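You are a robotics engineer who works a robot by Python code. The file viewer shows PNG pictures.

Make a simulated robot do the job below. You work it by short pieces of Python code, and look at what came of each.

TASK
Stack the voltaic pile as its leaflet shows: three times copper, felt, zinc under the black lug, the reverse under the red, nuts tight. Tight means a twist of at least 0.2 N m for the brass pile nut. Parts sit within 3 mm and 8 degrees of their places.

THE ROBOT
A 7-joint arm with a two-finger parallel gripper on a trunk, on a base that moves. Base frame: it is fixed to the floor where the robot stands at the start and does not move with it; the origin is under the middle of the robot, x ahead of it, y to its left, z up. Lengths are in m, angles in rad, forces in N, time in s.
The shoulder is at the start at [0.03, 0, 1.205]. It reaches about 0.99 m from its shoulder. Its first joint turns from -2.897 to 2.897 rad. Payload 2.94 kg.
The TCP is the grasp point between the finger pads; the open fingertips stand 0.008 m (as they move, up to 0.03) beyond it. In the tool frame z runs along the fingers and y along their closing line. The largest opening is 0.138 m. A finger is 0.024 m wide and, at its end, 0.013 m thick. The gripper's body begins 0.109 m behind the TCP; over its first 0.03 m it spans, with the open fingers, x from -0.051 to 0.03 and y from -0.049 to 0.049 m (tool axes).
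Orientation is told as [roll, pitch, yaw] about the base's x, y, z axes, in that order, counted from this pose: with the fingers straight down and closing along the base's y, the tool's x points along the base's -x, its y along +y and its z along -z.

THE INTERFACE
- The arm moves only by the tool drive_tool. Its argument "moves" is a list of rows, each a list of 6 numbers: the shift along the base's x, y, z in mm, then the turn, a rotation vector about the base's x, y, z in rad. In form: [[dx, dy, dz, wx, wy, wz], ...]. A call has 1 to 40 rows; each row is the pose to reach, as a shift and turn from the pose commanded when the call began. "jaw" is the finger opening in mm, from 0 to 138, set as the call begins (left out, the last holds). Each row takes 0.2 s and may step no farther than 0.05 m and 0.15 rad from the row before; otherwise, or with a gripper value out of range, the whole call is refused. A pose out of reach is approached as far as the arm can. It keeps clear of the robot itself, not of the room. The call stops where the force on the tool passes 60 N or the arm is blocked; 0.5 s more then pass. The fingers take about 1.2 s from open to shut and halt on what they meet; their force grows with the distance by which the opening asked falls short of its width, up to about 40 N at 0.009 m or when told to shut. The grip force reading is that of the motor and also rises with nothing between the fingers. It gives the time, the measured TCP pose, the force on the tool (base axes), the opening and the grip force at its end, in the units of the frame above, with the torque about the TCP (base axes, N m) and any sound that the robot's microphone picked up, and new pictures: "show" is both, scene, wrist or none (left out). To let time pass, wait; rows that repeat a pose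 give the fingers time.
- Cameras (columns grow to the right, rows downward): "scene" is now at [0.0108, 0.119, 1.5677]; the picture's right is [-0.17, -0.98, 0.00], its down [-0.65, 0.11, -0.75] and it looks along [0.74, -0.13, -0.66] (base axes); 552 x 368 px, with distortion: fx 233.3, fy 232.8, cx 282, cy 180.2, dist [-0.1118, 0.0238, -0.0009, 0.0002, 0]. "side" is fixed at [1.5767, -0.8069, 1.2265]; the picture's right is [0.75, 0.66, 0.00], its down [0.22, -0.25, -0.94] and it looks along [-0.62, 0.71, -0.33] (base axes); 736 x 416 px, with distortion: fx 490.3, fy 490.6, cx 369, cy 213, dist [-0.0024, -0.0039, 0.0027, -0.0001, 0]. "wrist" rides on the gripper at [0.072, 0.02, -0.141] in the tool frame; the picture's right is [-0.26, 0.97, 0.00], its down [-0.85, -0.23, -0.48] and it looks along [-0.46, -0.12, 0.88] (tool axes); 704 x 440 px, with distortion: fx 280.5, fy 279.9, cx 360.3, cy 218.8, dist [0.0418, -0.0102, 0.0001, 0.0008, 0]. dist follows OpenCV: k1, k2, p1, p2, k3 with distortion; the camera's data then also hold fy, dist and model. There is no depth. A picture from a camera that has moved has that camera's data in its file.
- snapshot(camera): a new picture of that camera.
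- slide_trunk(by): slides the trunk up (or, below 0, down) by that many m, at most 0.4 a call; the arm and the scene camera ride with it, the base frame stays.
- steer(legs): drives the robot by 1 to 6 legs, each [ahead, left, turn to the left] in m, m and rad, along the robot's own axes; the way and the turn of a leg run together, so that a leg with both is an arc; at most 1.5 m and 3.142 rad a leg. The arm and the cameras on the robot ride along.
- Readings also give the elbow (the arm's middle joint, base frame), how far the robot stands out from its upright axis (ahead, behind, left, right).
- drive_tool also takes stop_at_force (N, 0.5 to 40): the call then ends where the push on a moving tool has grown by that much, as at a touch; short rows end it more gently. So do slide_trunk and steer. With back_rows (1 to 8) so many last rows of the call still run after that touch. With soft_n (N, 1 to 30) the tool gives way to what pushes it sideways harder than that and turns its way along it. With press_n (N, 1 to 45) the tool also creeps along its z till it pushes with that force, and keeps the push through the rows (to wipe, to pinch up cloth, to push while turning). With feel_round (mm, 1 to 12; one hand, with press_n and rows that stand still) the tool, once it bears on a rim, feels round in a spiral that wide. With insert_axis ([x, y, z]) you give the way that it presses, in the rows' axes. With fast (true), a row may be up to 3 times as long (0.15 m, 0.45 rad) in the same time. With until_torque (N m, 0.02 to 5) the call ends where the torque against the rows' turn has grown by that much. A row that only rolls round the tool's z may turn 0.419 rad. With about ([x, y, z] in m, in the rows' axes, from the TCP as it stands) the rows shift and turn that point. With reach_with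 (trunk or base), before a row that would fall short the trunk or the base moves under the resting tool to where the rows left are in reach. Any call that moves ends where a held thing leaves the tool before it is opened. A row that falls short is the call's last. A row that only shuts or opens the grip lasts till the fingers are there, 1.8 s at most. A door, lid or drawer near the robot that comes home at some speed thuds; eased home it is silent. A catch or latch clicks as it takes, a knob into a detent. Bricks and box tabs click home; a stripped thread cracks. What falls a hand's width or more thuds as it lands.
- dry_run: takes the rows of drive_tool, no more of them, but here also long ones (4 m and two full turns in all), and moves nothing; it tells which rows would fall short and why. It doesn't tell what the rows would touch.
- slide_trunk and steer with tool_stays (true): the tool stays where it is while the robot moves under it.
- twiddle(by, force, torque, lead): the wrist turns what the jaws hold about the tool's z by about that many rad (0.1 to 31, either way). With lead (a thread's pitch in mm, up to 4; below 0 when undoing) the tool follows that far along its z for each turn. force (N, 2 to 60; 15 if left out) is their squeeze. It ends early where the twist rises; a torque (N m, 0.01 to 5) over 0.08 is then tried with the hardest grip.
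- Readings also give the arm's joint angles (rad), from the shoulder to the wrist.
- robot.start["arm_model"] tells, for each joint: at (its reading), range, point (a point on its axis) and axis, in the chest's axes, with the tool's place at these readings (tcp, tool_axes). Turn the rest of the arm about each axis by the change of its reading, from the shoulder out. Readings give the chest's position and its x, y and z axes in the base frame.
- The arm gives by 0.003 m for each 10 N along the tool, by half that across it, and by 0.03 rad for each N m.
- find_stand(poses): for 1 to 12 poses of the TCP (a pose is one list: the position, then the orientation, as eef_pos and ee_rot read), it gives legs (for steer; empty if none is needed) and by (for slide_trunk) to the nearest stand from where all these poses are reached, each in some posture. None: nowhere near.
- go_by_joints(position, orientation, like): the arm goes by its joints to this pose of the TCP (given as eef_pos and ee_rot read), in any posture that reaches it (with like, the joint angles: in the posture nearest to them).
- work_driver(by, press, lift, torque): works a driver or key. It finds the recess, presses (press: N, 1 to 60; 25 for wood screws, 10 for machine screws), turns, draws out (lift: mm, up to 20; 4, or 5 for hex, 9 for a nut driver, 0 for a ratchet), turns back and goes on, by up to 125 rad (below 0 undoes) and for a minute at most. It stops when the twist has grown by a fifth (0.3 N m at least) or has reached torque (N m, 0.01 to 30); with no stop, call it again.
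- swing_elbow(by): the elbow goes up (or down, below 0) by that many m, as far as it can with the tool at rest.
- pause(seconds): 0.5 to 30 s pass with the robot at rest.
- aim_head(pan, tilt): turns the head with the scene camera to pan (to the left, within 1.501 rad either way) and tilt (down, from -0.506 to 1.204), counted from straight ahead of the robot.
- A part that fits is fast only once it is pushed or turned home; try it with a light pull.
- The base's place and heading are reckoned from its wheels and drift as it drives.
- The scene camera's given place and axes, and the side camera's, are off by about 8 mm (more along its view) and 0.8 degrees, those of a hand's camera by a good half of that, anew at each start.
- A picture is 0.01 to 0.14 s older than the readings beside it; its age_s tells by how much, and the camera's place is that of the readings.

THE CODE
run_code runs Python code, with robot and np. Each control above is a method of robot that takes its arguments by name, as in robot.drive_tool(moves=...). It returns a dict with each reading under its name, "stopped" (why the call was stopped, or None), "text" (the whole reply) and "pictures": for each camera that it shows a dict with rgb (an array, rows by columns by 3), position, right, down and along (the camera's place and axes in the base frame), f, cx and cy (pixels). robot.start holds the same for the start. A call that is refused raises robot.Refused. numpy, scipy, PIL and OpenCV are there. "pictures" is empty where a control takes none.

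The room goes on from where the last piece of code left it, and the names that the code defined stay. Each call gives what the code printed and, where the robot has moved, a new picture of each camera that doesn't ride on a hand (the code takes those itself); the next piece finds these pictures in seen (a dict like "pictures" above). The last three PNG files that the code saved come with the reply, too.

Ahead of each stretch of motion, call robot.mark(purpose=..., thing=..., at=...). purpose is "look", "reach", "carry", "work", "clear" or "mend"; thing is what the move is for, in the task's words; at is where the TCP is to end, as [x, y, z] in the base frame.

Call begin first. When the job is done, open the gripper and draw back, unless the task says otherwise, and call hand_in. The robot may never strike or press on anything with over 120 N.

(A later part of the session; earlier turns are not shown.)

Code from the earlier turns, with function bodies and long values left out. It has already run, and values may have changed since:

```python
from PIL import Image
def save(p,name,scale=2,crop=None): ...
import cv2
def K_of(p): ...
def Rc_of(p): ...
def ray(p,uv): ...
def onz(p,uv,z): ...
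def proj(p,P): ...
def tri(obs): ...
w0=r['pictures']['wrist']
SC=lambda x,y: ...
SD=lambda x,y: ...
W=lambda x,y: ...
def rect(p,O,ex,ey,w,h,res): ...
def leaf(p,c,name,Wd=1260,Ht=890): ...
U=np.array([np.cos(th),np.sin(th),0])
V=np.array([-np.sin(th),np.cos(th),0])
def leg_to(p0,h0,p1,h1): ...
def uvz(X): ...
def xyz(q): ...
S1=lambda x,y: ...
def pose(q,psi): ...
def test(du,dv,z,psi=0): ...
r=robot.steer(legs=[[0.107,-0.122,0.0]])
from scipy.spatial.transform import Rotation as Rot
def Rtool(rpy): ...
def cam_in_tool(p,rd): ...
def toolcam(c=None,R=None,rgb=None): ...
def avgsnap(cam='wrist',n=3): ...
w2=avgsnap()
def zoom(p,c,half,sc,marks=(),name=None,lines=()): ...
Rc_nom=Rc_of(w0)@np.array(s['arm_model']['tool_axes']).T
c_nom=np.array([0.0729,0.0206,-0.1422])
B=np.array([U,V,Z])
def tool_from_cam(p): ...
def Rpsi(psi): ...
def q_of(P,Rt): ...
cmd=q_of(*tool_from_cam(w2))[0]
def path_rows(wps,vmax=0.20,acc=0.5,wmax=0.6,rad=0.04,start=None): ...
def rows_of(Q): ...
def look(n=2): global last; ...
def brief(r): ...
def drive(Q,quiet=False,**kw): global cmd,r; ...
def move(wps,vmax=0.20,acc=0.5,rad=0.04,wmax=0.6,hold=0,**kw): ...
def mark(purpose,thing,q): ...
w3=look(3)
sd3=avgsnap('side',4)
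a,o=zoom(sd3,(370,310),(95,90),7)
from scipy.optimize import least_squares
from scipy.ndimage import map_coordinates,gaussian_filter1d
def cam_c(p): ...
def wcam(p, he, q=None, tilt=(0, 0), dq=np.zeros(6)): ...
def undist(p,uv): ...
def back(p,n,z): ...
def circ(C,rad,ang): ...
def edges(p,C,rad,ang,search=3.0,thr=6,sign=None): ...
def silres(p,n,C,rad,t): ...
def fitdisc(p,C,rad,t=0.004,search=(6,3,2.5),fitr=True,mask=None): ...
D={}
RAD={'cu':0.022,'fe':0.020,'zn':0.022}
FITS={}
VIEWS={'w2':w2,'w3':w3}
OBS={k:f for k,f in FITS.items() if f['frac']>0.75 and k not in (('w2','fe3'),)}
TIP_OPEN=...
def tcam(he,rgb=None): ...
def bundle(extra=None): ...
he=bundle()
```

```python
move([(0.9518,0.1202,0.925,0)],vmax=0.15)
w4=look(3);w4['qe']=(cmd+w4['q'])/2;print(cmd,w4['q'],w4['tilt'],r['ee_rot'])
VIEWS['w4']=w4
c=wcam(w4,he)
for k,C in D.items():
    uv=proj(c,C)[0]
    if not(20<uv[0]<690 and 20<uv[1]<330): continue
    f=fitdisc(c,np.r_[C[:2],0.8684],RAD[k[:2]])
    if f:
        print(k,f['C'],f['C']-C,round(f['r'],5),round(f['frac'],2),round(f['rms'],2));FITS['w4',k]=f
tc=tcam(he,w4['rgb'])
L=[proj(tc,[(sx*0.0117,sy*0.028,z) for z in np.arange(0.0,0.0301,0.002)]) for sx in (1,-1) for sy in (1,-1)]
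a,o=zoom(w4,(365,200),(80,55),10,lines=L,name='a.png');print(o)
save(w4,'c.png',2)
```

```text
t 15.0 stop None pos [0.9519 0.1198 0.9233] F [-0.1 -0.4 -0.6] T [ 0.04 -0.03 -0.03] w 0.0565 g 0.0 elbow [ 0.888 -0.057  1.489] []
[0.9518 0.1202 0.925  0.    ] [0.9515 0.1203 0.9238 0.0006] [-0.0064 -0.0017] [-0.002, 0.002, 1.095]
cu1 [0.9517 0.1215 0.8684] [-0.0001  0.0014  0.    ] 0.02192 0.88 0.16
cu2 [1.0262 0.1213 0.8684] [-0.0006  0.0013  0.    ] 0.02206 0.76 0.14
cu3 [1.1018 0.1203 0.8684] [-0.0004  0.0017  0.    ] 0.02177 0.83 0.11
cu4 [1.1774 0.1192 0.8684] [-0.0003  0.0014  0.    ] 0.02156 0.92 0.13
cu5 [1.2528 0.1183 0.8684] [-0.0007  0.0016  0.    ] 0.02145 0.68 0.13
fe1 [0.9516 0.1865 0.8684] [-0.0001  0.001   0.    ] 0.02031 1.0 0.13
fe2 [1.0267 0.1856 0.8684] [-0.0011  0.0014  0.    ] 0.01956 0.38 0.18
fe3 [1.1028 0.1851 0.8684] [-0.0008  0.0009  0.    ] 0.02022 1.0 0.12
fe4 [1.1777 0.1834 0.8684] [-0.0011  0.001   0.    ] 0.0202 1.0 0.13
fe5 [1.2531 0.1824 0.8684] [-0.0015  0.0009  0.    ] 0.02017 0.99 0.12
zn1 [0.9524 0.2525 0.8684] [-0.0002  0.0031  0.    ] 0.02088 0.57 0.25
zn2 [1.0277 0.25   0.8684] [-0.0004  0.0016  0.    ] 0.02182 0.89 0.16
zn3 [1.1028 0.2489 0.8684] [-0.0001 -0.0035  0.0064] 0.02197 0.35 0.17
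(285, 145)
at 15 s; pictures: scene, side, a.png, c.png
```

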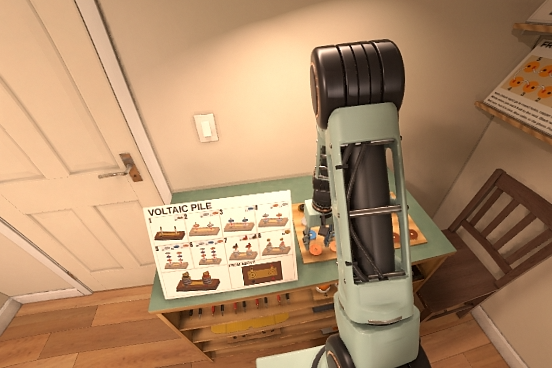

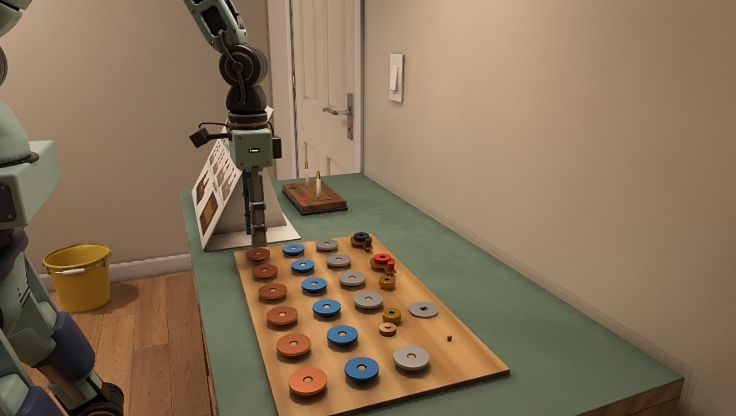

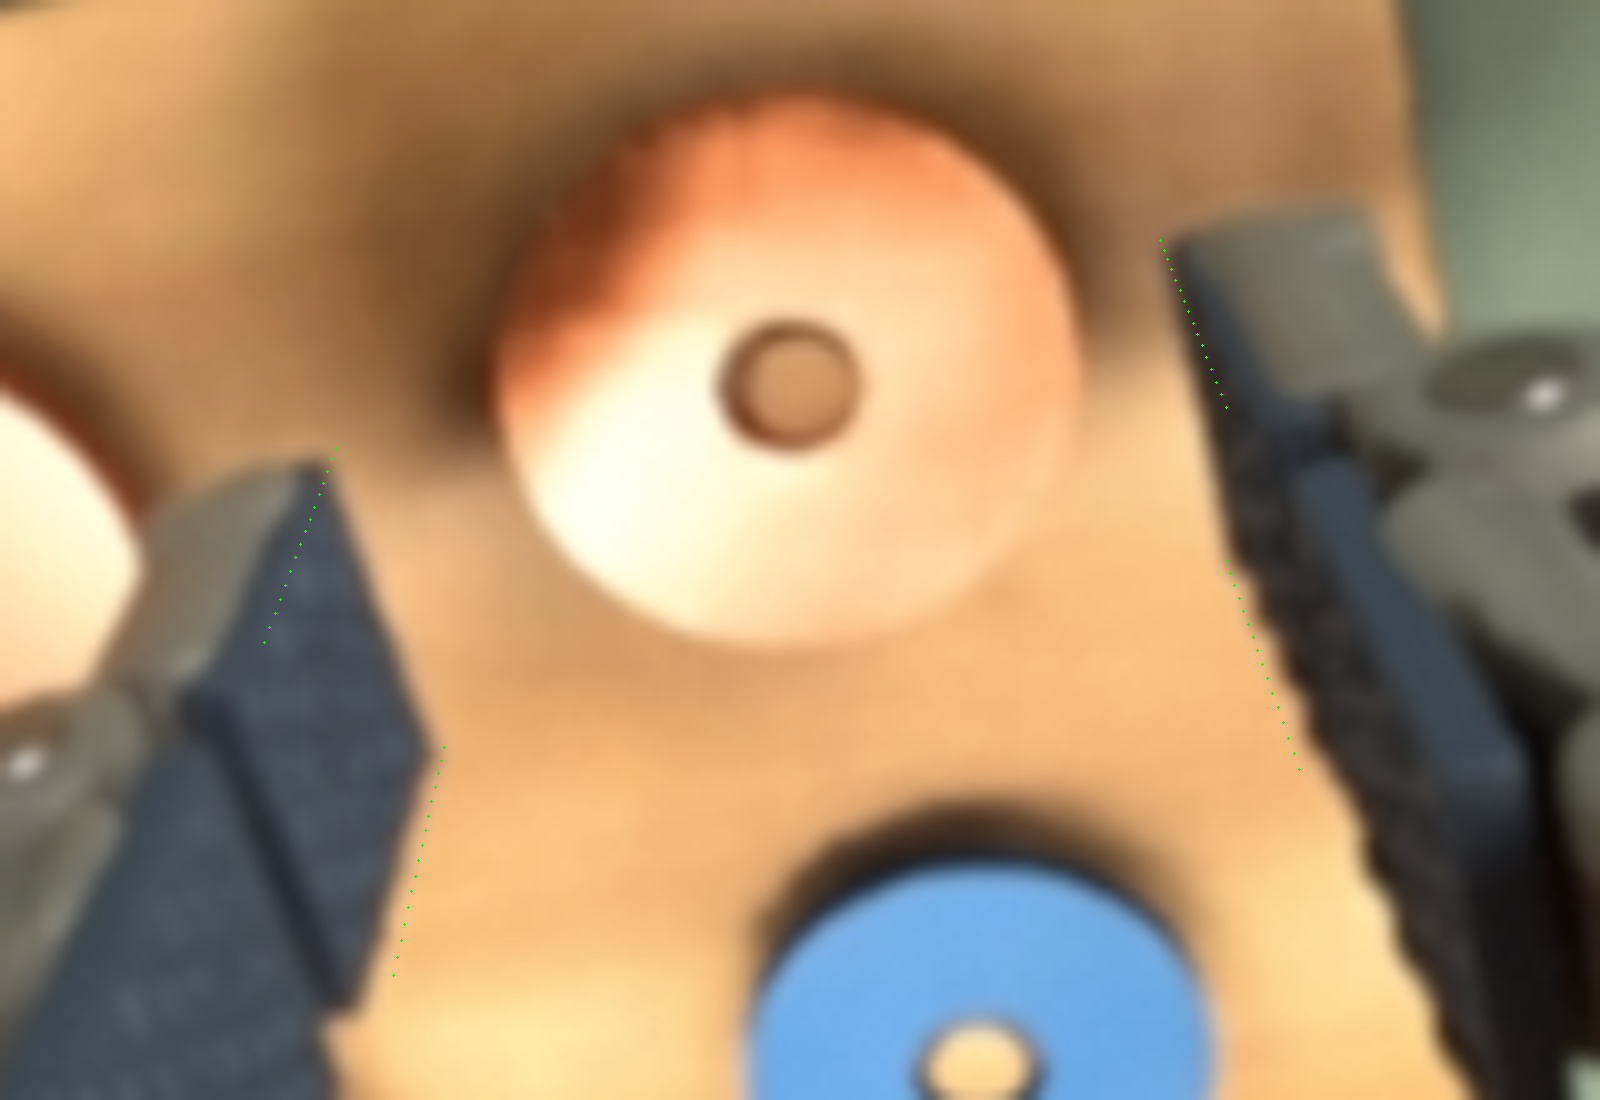

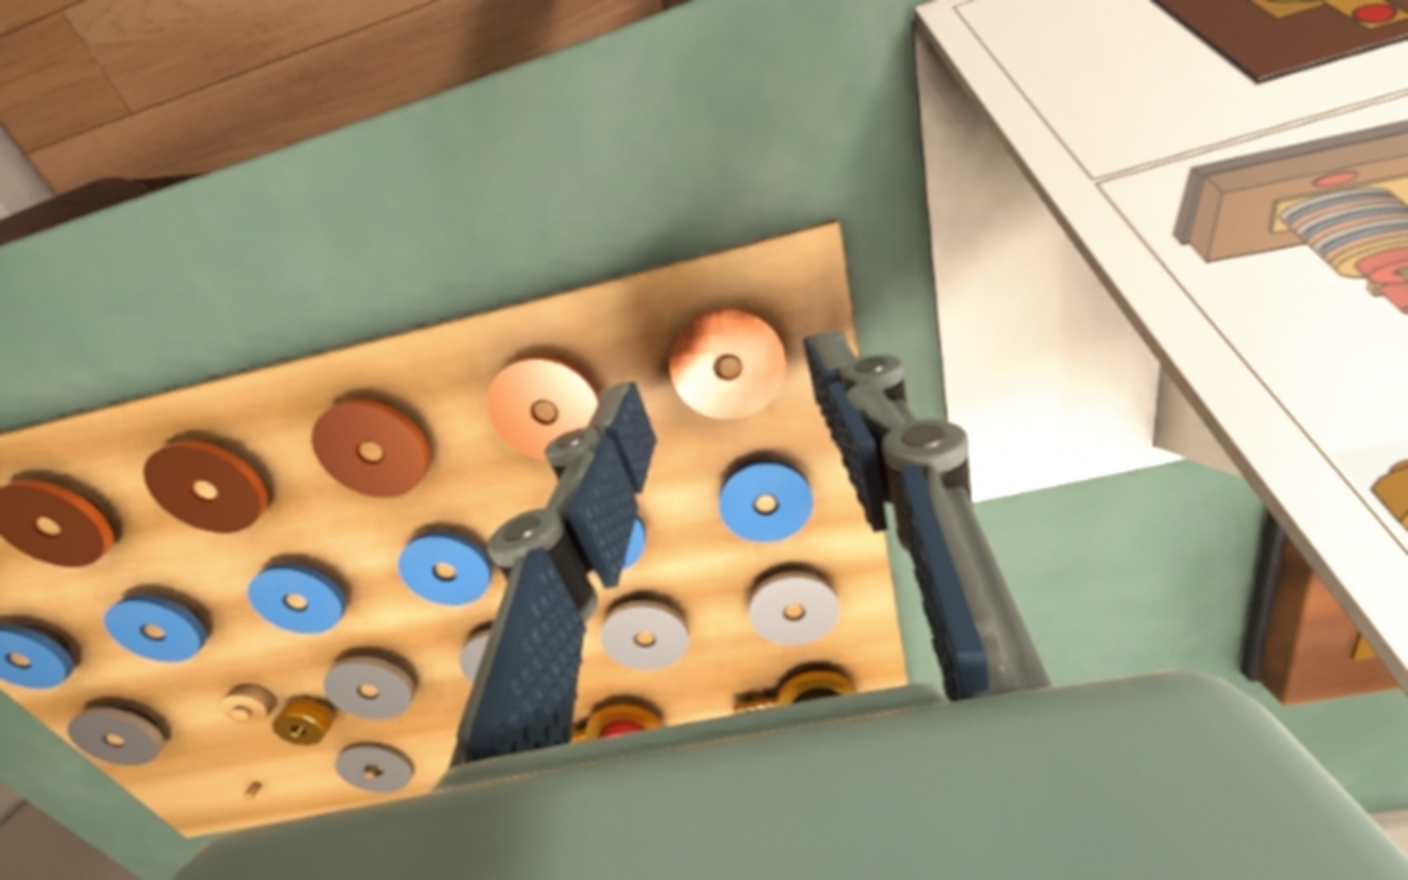

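```python
def est_pose(p,rd):
    q2,t2=q_of(np.array(rd['eef_pos']),Rtool(rd['ee_rot']))
    p['qe']=(p['q']+q2)/2;p['te']=(p['tilt']+t2)/2;return q2,t2
print(est_pose(w4,r),w4['q'],w4['tilt'])
w2['te']=np.array([-0.0012,0.0003]);w3['te']=np.array([-0.0032,-0.0012]);w4['te']=np.array([-0.004,-0.0018])
_wc=wcam
def wcam(p,he,q=None,tilt=None,dq=np.zeros(6)): return _wc(p,he,q,p['te'] if tilt is None else tilt,dq)
for k in ('cu1','cu2','cu3','cu4','fe1','fe3','fe4','fe5','zn2'): OBS['w4',k]=FITS['w4',k]
he=bundle();print(D)
```

```text
(array([ 0.9519,  0.1198,  0.9233, -0.0008]), array([-0.002, -0.002])) [0.9515 0.1203 0.9238 0.0006] [-0.0064 -0.0017]
w2 cu1 0.04 0.13 | w2 cu5 -0.02 0.16 | w2 cu6 -0.04 0.17 | w2 fe1 -0.09 0.11 | w2 fe2 -0.08 0.08 | w2 fe4 -0.02 0.11 | w2 fe5 0.04 0.12 | w2 fe6 0.1 0.1 | w3 cu1 0.24 0.13 | w3 cu2 0.14 0.17 | w3 cu3 0.01 0.13 | w3 cu4 0.02 0.16 | w3 cu5 0.04 0.14 | w3 cu6 -0.06 0.16 | w3 fe1 -0.07 0.1 | w3 fe3 -0.05 0.11 | w3 fe4 -0.04 0.11 | w3 fe5 0.03 0.12 | w3 fe6 0.02 0.1 | w3 zn1 -0.07 0.11 | w3 zn2 -0.07 0.18 | w4 cu1 0.03 0.19 | w4 cu2 -0.24 0.3 | w4 cu3 -0.01 0.14 | w4 cu4 -0.16 0.17 | w4 fe1 0.08 0.17 | w4 fe3 0.02 0.13 | w4 fe4 0.02 0.11 | w4 fe5 0.01 0.08 | w4 zn2 0.1 0.2 | 
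tips [-0.2724 -0.5384  0.5492  0.6341  0.1371 -0.3079 -0.4697  0.3579]
he [ 0.0003 -0.0026 -0.0025 -0.0003  0.0046 -0.0033] sd [0.0005 0.0005 0.0006 0.0015 0.002  0.0031]
z,dzf,r1,r2,t,bias,hw [ 0.867  -0.      0.022   0.0205  0.0028 -0.0001  0.0117] [0.001  0.0003 0.0001 0.0001 0.0002 0.0001 0.0002]
dq [[-0.0002 -0.0003  0.     -0.0006  0.0002 -0.0007]
 [ 0.0002  0.0004 -0.0003  0.0001 -0.      0.0002]
 [ 0.     -0.0001  0.0003  0.0004  0.0002 -0.0001]]
{'cu1': array([0.9519, 0.1219, 0.867 ]), 'cu2': array([1.0273, 0.1217, 0.867 ]), 'cu3': array([1.1027, 0.1201, 0.867 ]), 'cu4': array([1.1786, 0.1189, 0.867 ]), 'cu5': array([1.2543, 0.1177, 0.867 ]), 'cu6': array([1.3304, 0.1166, 0.867 ]), 'fe1': array([0.952 , 0.1873, 0.867 ]), 'fe2': array([1.0283, 0.1859, 0.867 ]), 'fe3': array([1.1042, 0.1857, 0.867 ]), 'fe4': array([1.1797, 0.1838, 0.867 ]), 'fe5': array([1.2556, 0.1826, 0.867 ]), 'fe6': array([1.3314, 0.1814, 0.867 ]), 'zn1': array([0.9531, 0.2529, 0.867 ]), 'zn2': array([1.029 , 0.2515, 0.867 ]), 'zn3': array([1.1029, 0.2524, 0.862 ]), 'zn4': array([1.1791, 0.2511, 0.862 ]), 'zn6': array([1.3315, 0.2485, 0.862 ])}
at 15 s; pictures: none, as the robot has not moved
```

```python
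off=w4['qe'][:3]-cmd[:3];print(off)
g=np.r_[D['cu1'][:2],0.892]-off
move([(*g,0)],vmax=0.08,acc=0.3)
drive([cmd],jaw=38.5)
print(r['text'])
w5=look(2);est_pose(w5,r);print(w5['qe'],w5['te'])
sd=avgsnap('side',3)
zoom(sd,(258,245),(40,28),16,name='a.png')
zoom(w5,(365,205),(80,55),8,name='b.png');
```

```text
[-0.0001 -0.0002 -0.0015]
t 16.2 stop None pos [0.9524 0.1222 0.8929] F [0.1 0.  0.5] T [ 0.02  0.01 -0.02] w 0.0565 g 0.2 elbow [ 0.892 -0.036  1.474] []
t 17.0 stop None pos [0.9522 0.1222 0.893 ] F [-0.3  1.1  0.6] T [ 0.01 -0.    0.  ] w 0.0441 g 18.5 elbow [ 0.892 -0.036  1.474] ['mean force: [-0.29, 0.09, -0.22]']
t: 17.0
eef_pos: [0.9027, -0.3268, 0.893]
ee_rot: [0.0, 0.002, 1.095]
wrist_force: [0.2, 1.1, 0.6]
mean force: [-0.29, 0.09, -0.22]
torque: [0.01, -0.01, 0.0]
width: 0.0441
grip_force: 18.5
joint angles: [-0.024, 0.639, -0.199, 2.122, 0.298, 0.408, -0.414]
elbow: [0.7767, -0.4396, 1.4745]
joints allow a turn about the tool's z of: [4.189, -3.84]
trunk travel left (down, up): [-0.425, 0.029]
robot x, y, heading: [0.6525, -0.6783, 1.094]
stands out: [0.481, 0.283, 0.283, 0.283]
chest position: [0.6527, -0.6806, 1.2043]
chest axes: [[0.4595, 0.8882, 0.0], [-0.8882, 0.4595, 0.0], [0.0, 0.0, 1.0]]
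head pan, tilt: [-0.175, 0.716]
[0.9522 0.1226 0.8927 0.0003] [-0.0029 -0.0008]
at 17 s; pictures: scene, side, a.png, b.png
```

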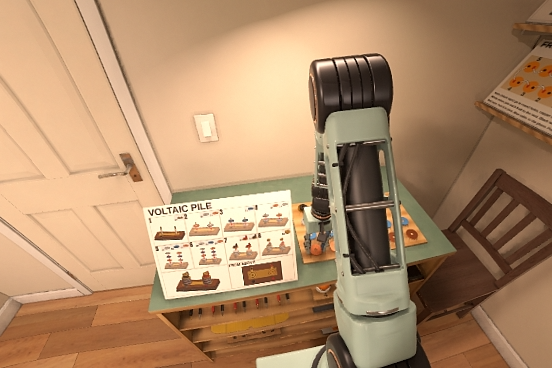

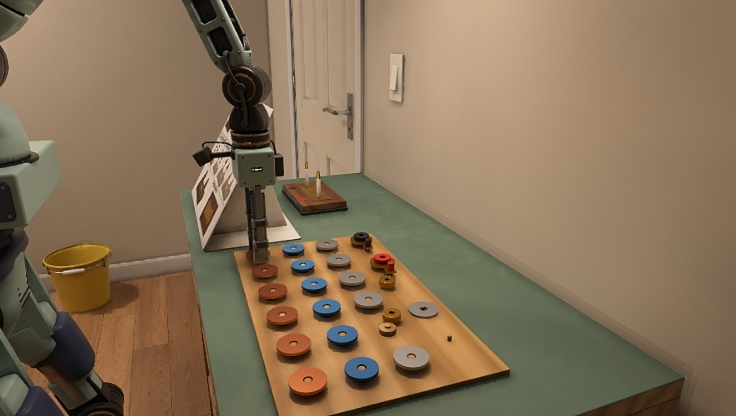

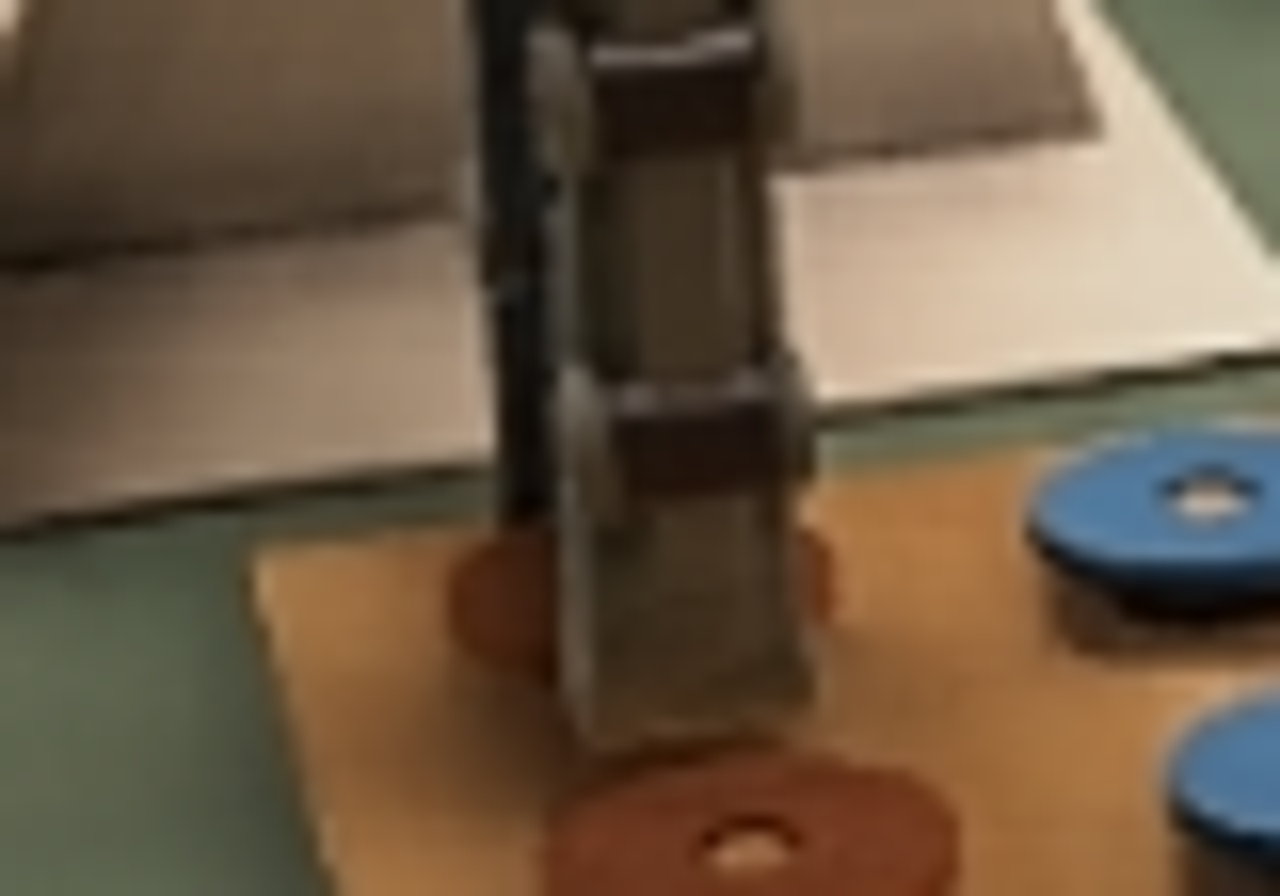

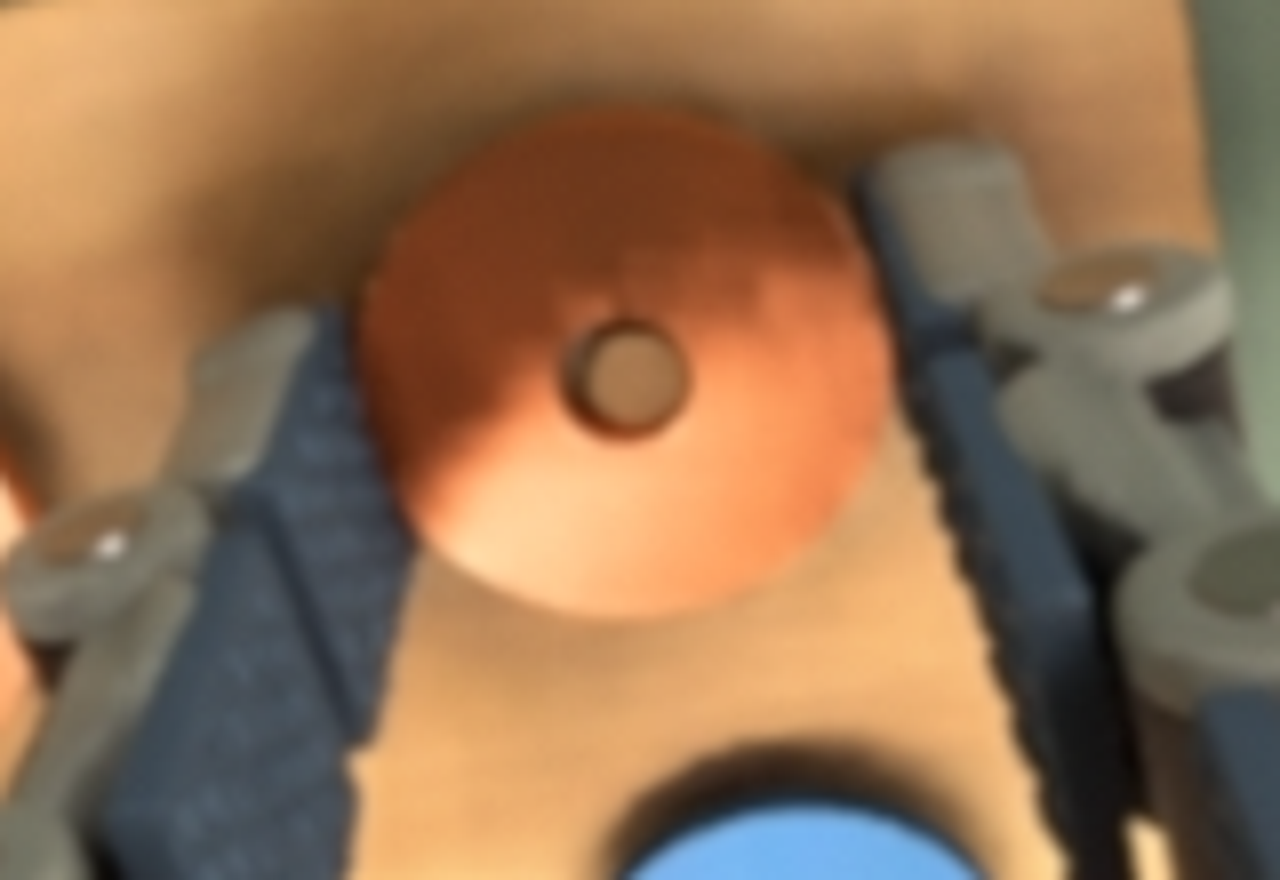

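```python
def hcam(p):  # camera in a hand frame with counter-like axes (x right=u, y fwd=v, z up), origin at the TCP
    return _wc(p,he,np.zeros(4),(0,0))
def inhand(p,rad,z=-0.0257,show=None,hole=0.005):
    c=hcam(p)
    f=fitdisc(c,(0,0,z),rad,t=0.004,search=(4,2.5,2),mask=lambda a:(np.abs(np.cos(a))<0.93))
    h=fitdisc(c,f['C'],hole,t=0,search=(2,1.5,1.5))
    if show: zoom(p,(365,200),(60,48),10,lines=[f['e'],h['e']],marks=proj(c,f['C']),name=show)
    print('inhand rim',(f['C'][:2]*1000).round(2),'r',round(f['r']*1000,2),round(f['frac'],2),'hole',(h['C'][:2]*1000).round(2),round(h['r']*1000,2),round(h['frac'],2))
    return f,h
f,h=inhand(w5,0.022,show='a.png')
cw2,cw3,cw4=[wcam(p,he) for p in (w2,w3,w4)]
print('leaf top right',tri([(cw2,W(639,566)),(cw3,W(1168,659))]))
print('leaf bot right',tri([(cw2,W(616,185)),(cw3,W(845,47)),(cw4,W(916,8))]))
print('tray NL',tri([(cw2,W(601,267)),(cw3,W(803,179)),(cw4,W(839,222))]))
print('tray FR',tri([(cw2,W(278,624)),(cw3,W(319,661)),(cw4,W(187,836))]))
# side camera pose in the present counter frame
cs=cam_c(sd3)
sobs={}
for k,uv in {'cu6':(230,1118),'cu5':(130,863),'cu4':(49,659),'fe6':(606,1032),'fe5':(470,794),'fe4':(361,602),'fe3':(273,443),'fe2':(194,311),'fe1':(129,194),'zn1':(364,163),'zn2':(446,271)}.items():
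    sobs[k]=(D[k],np.array([275+uv[0]/7-.5,220+uv[1]/7-.5]))
sobs['lt']=(tri([(cw2,W(639,566)),(cw3,W(1168,659))])[0],np.array([165+651/6-.5,659/6-.5]))
sobs['lb']=(tri([(cw2,W(616,185)),(cw3,W(845,47)),(cw4,W(916,8))])[0],np.array(SD(100,542)))
def scam(x,rgb=None):
    R=Rc_of(cs)@Rot.from_rotvec(x[3:6]).as_matrix().T;q=dict(cs);q.update(position=cs['position']+x[:3],right=R[0],down=R[1],along=R[2])
    if rgb is not None:q['rgb']=rgb
    return q
def sfit():
    so=least_squares(lambda x:np.r_[np.concatenate([(proj(scam(x),P)[0]-uv)/(1.0 if k[0]=='l' else 0.4) for k,(P,uv) in sobs.items()]),x[:3]/0.02,x[3:]/0.02],np.zeros(6),x_scale=.001)
    print(so.x,so.fun.round(1));return so.x
sx=sfit();S=scam(sx)
for k,uv in {'zn3':(541,399),'zn4':(654,549),'zn6':(955,953)}.items():
    D[k]=onz(S,(275+uv[0]/7-.5,220+uv[1]/7-.5),0.867);print(k,D[k])
print(onz(S,SD(409,277),0.934),onz(S,SD(445,305),0.934),onz(S,SD(215,63),1.106))
o,d=ray(S,(165+108/6-.5,303/6-.5));print('housing corner',o+d*(0.935-o[0])/d[0]-w3['qe'][:3])
o,d=ray(S,(165+160/6-.5,380/6-.5));print('housing low corner',o+d*(0.945-o[0])/d[0]-w3['qe'][:3])
```

```text
inhand rim [ 0.47 -0.05] r 22.15 0.85 hole [ 0.11 -0.24] 5.54 0.85
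leaf top right (array([0.8677, 0.1807, 1.1124]), [0.0005, 0.0005])
leaf bot right (array([0.8687, 0.0299, 0.8548]), [0.0001, 0.0005, 0.0005])
tray NL (array([0.9007, 0.0828, 0.8571]), [0.0004, 0.0004, 0.0005])
tray FR (array([1.3895, 0.3579, 0.8511]), [0.0007, 0.001, 0.0003])
[0.0184 0.0081 0.0036 0.0027 0.0027 0.0066] [-0.1 -0.  -0.   0.1  0.5  0.1 -0.2 -0.4  0.1  0.2 -0.1  0.2  0.2  0.2 -0.4 -0.2 -0.3  0.5  0.5 -0.2  0.2  0.1 -0.5 -0.3 -0.5 -1.1  0.9  0.4  0.2
  0.1  0.1  0.3]
zn3 [1.1052 0.2499 0.867 ]
zn4 [1.1809 0.2488 0.867 ]
zn6 [1.3333 0.2461 0.867 ]
[0.5641 0.3148 0.934 ] [0.67   0.3174 0.934 ] [0.3992 0.1853 1.106 ]
housing corner [-0.021  -0.0903  0.1588]
housing low corner [-0.011  -0.08    0.1398]
at 17 s; pictures: a.png
```

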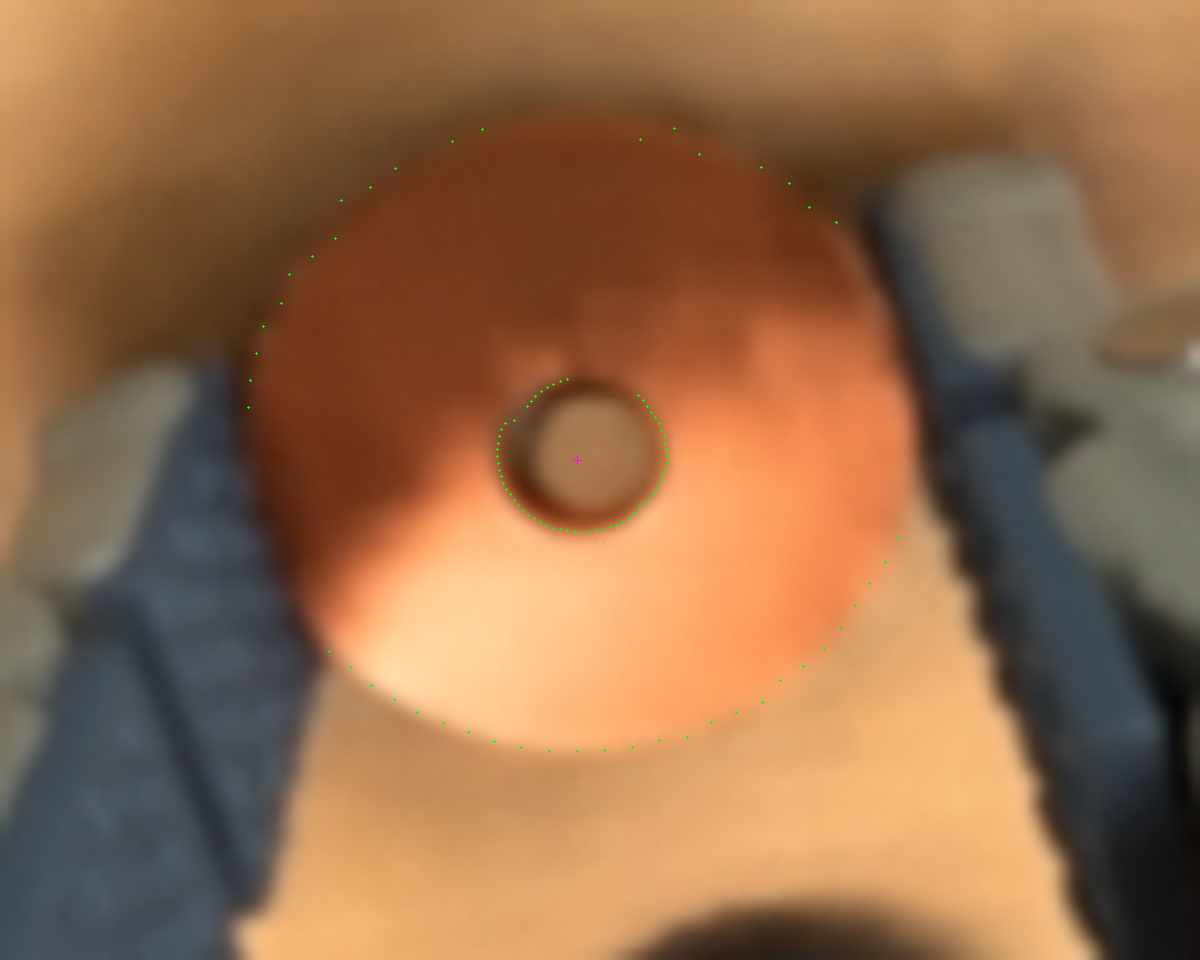

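```python
mark('carry','copper disc to the rod at the black dot',(0.578,0.318,0.90))
move([(cmd[0],cmd[1],0.935,0),(0.955,0.322,0.99,0),(0.76,0.322,0.99,0)],rad=[0.025,0.06],vmax=0.22)
w6=look(3);est_pose(w6,r);print(cmd,w6['qe'],w6['te'])
inhand(w6,0.022)
save(w6,'c.png',2)
```

```text
t 19.9 stop None pos [0.7598 0.3226 0.9886] F [ 0.3 -0.4 -0.9] T [-0.03  0.02  0.04] w 0.0441 g 18.3 elbow [0.787 0.001 1.408] []
[0.76  0.322 0.99  0.   ] [0.7593 0.3222 0.9886 0.    ] [-0.0032 -0.0016]
inhand rim [ 0.31 -0.22] r 22.02 0.94 hole [ 0.13 -1.11] 5.0 1.0
at 20 s; pictures: scene, side, c.png
```

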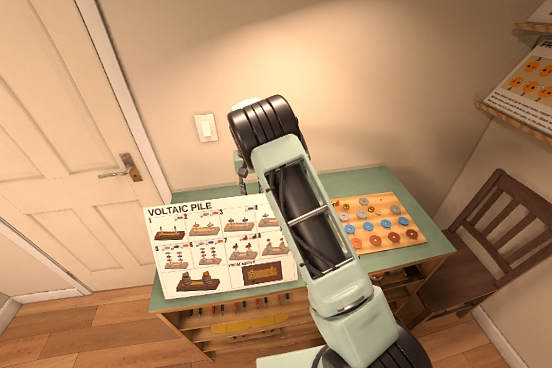

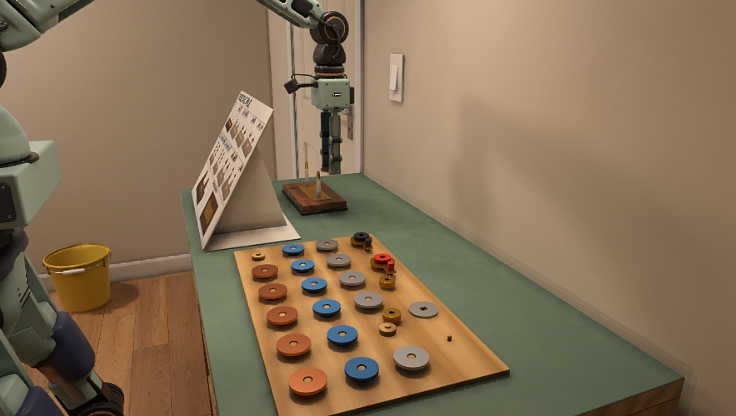

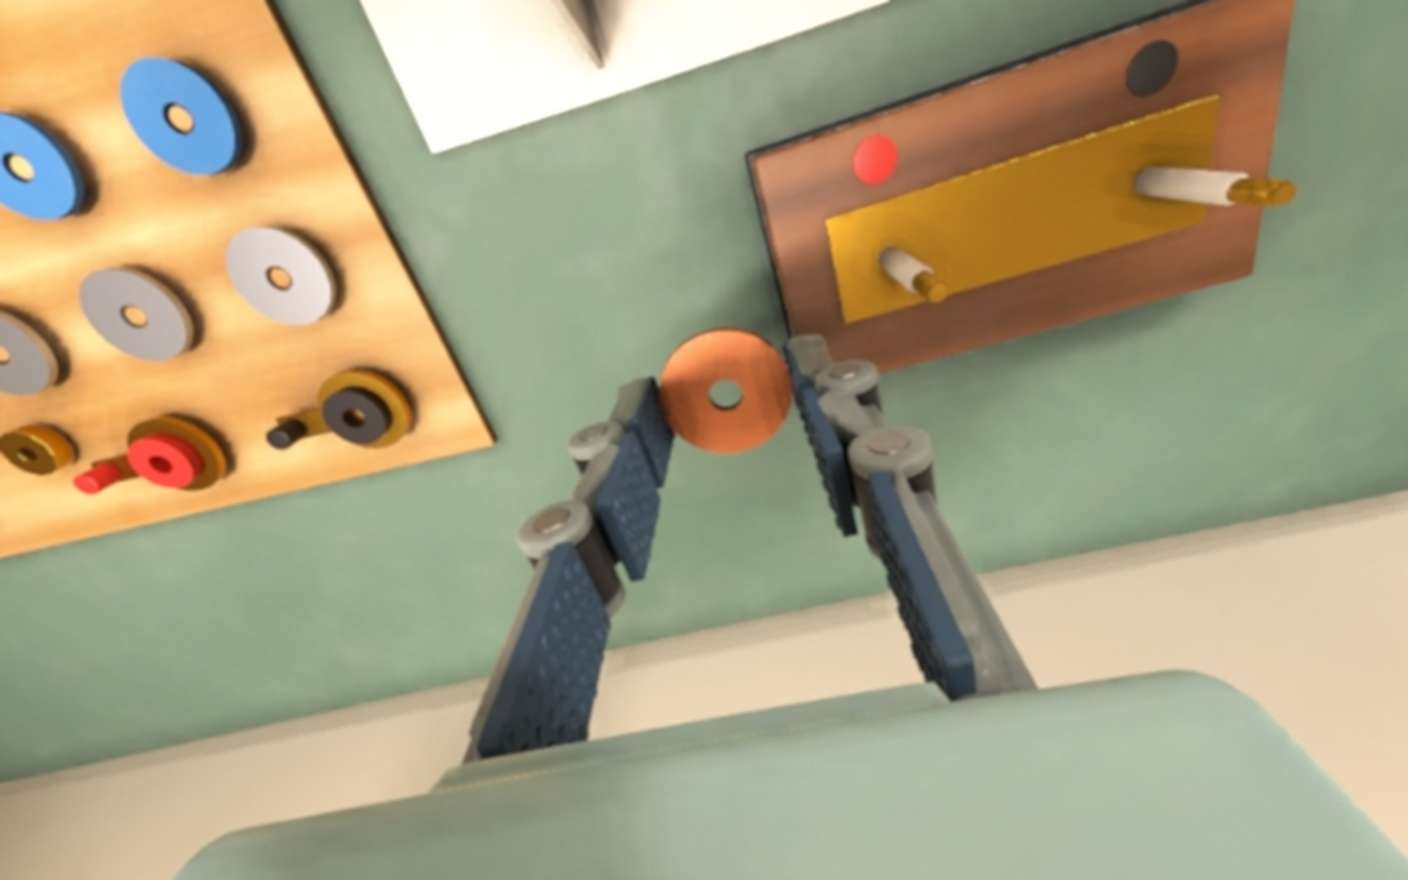

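```python
move([(0.625,0.322,0.98,0)],vmax=0.22)
w7=look(3);est_pose(w7,r);print(cmd,w7['qe'],w7['te'])
inhand(w7,0.022)
save(w7,'c.png',2)
a,o1=zoom(w6,(455,135),(35,30),10);b,o2=zoom(w6,(607,92),(50,30),10);print(o1,o2)
Image.fromarray(np.hstack([a,b])).save('a.png')
```

```text
t 21.5 stop None pos [0.6251 0.3212 0.9799] F [ 0.2 -0.8 -0.6] T [-0.01 -0.05  0.04] w 0.0437 g 17.5 elbow [0.732 0.005 1.368] []
[0.625 0.322 0.98  0.   ] [0.6245 0.3212 0.9798 0.0002] [-0.0028 -0.002 ]
inhand rim [0.33 0.09] r 22.01 0.93 hole [0.41 0.13] 5.69 1.0
(420, 105) (557, 62)
at 21 s; pictures: scene, side, c.png, a.png
```

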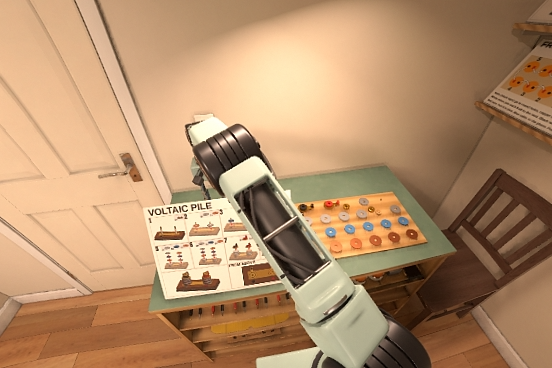

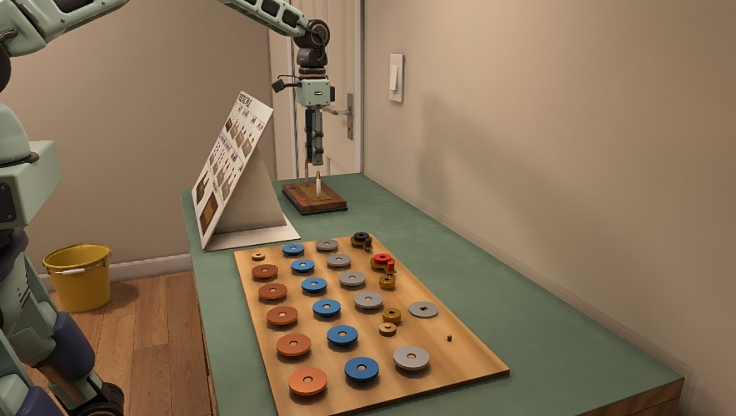

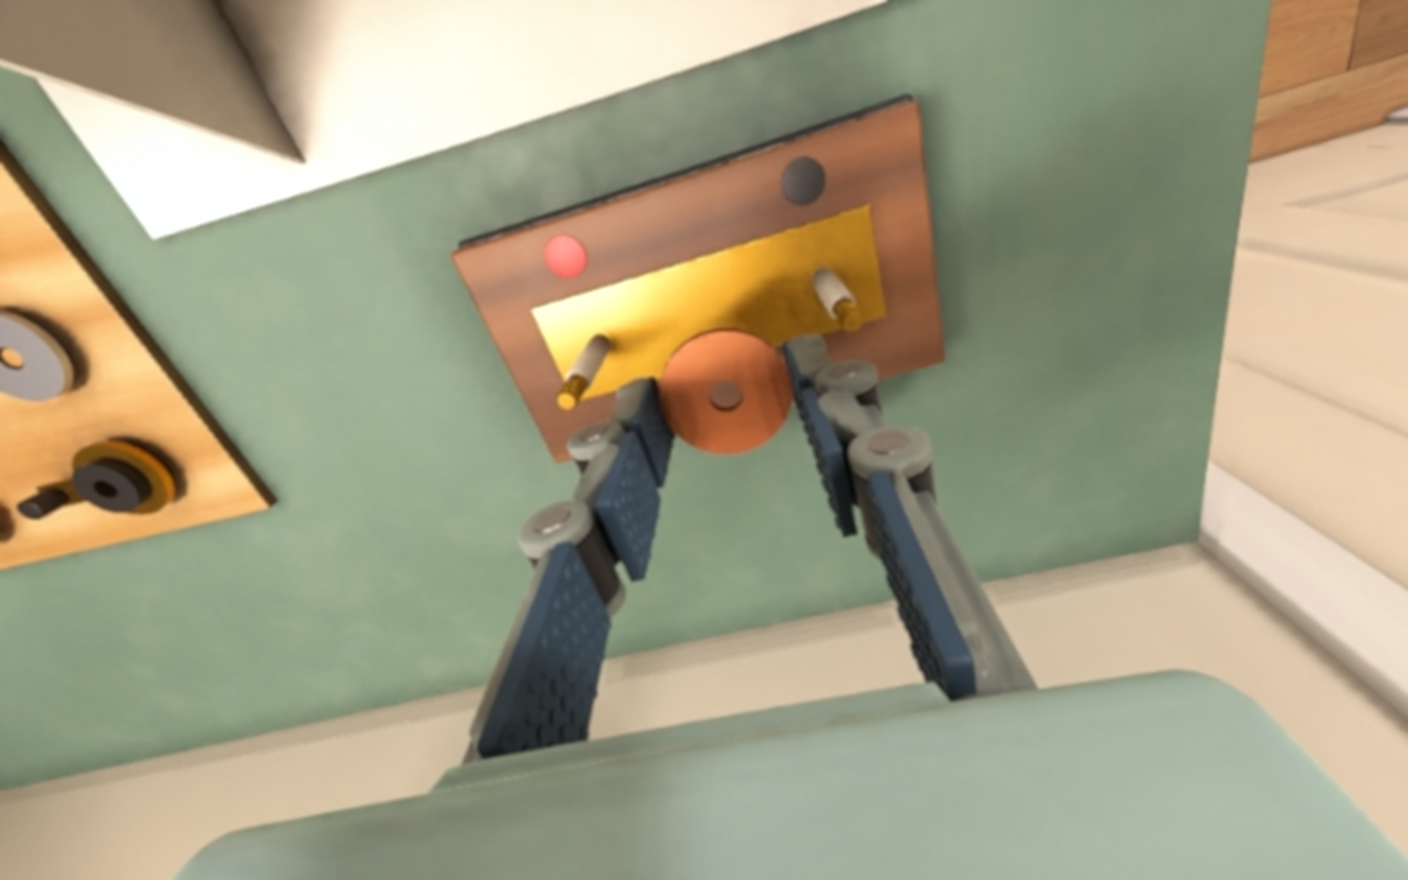

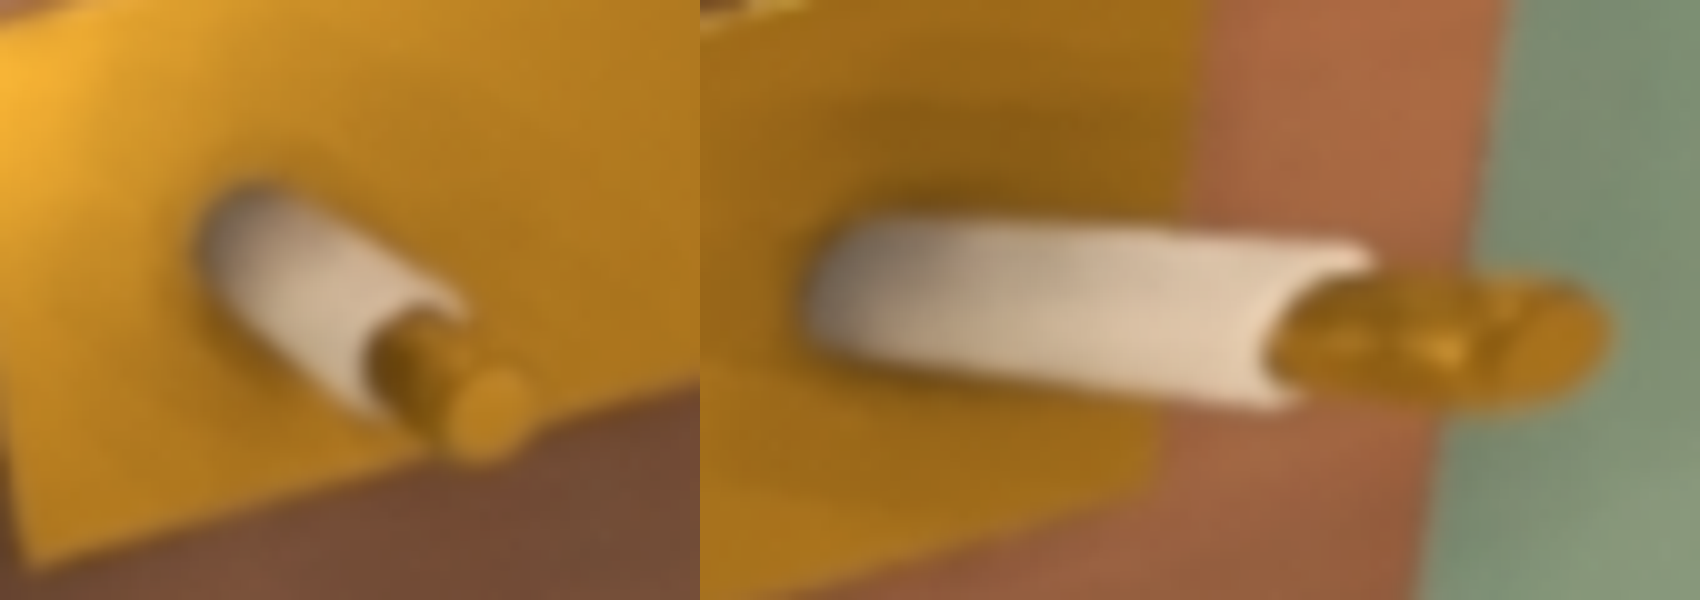

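```python
a,o3=zoom(w7,(293,185),(30,30),12);b,o4=zoom(w7,(418,150),(30,30),12);print(o3,o4)
Image.fromarray(np.hstack([a,b])).save('a.png')
c6,c7=wcam(w6,he),wcam(w7,he)
for nm,u6,u7 in [('red',W(875,159),W(566,257)),('black',W(1152,68),W(803,181)),('strip1',W(826,218),W(531,310)),('strip2',W(1219,95),W(870,205)),('leafc',W(434,154),W(156,240)),('tray',W(494,441),W(272,504)),('basec',W(1253,274),W(944,360))]:
    print(nm,*tri([(c6,u6),(c7,u7)]))
print('tipB',*tri([(c6,(420+490/10-.5,105+413/10-.5)),(c7,W(567,401))]))
print('tipA',*tri([(c6,(557+(1556-700)/10-.5,62+345/10-.5)),(c7,W(851,322))]))
```

```text
(263, 155) (388, 120)
red [0.6834 0.274  0.8742] [0.0006, 0.0006]
black [0.5795 0.2716 0.874 ] [0.0003, 0.0003]
strip1 [0.7067 0.2908 0.8761] [0.0008, 0.0008]
strip2 [0.5548 0.2876 0.8745] [0.0003, 0.0003]
leafc [0.8672 0.2235 0.8508] [0.0003, 0.0003]
tray [0.9058 0.3624 0.8527] [0.0004, 0.0004]
basec [0.5307 0.3639 0.8739] [0.0001, 0.0001]
tipB [0.6824 0.3141 0.9393] [0.0004, 0.0004]
tipA [0.5793 0.3112 0.9404] [0.0005, 0.0005]
at 21 s; pictures: a.png
```

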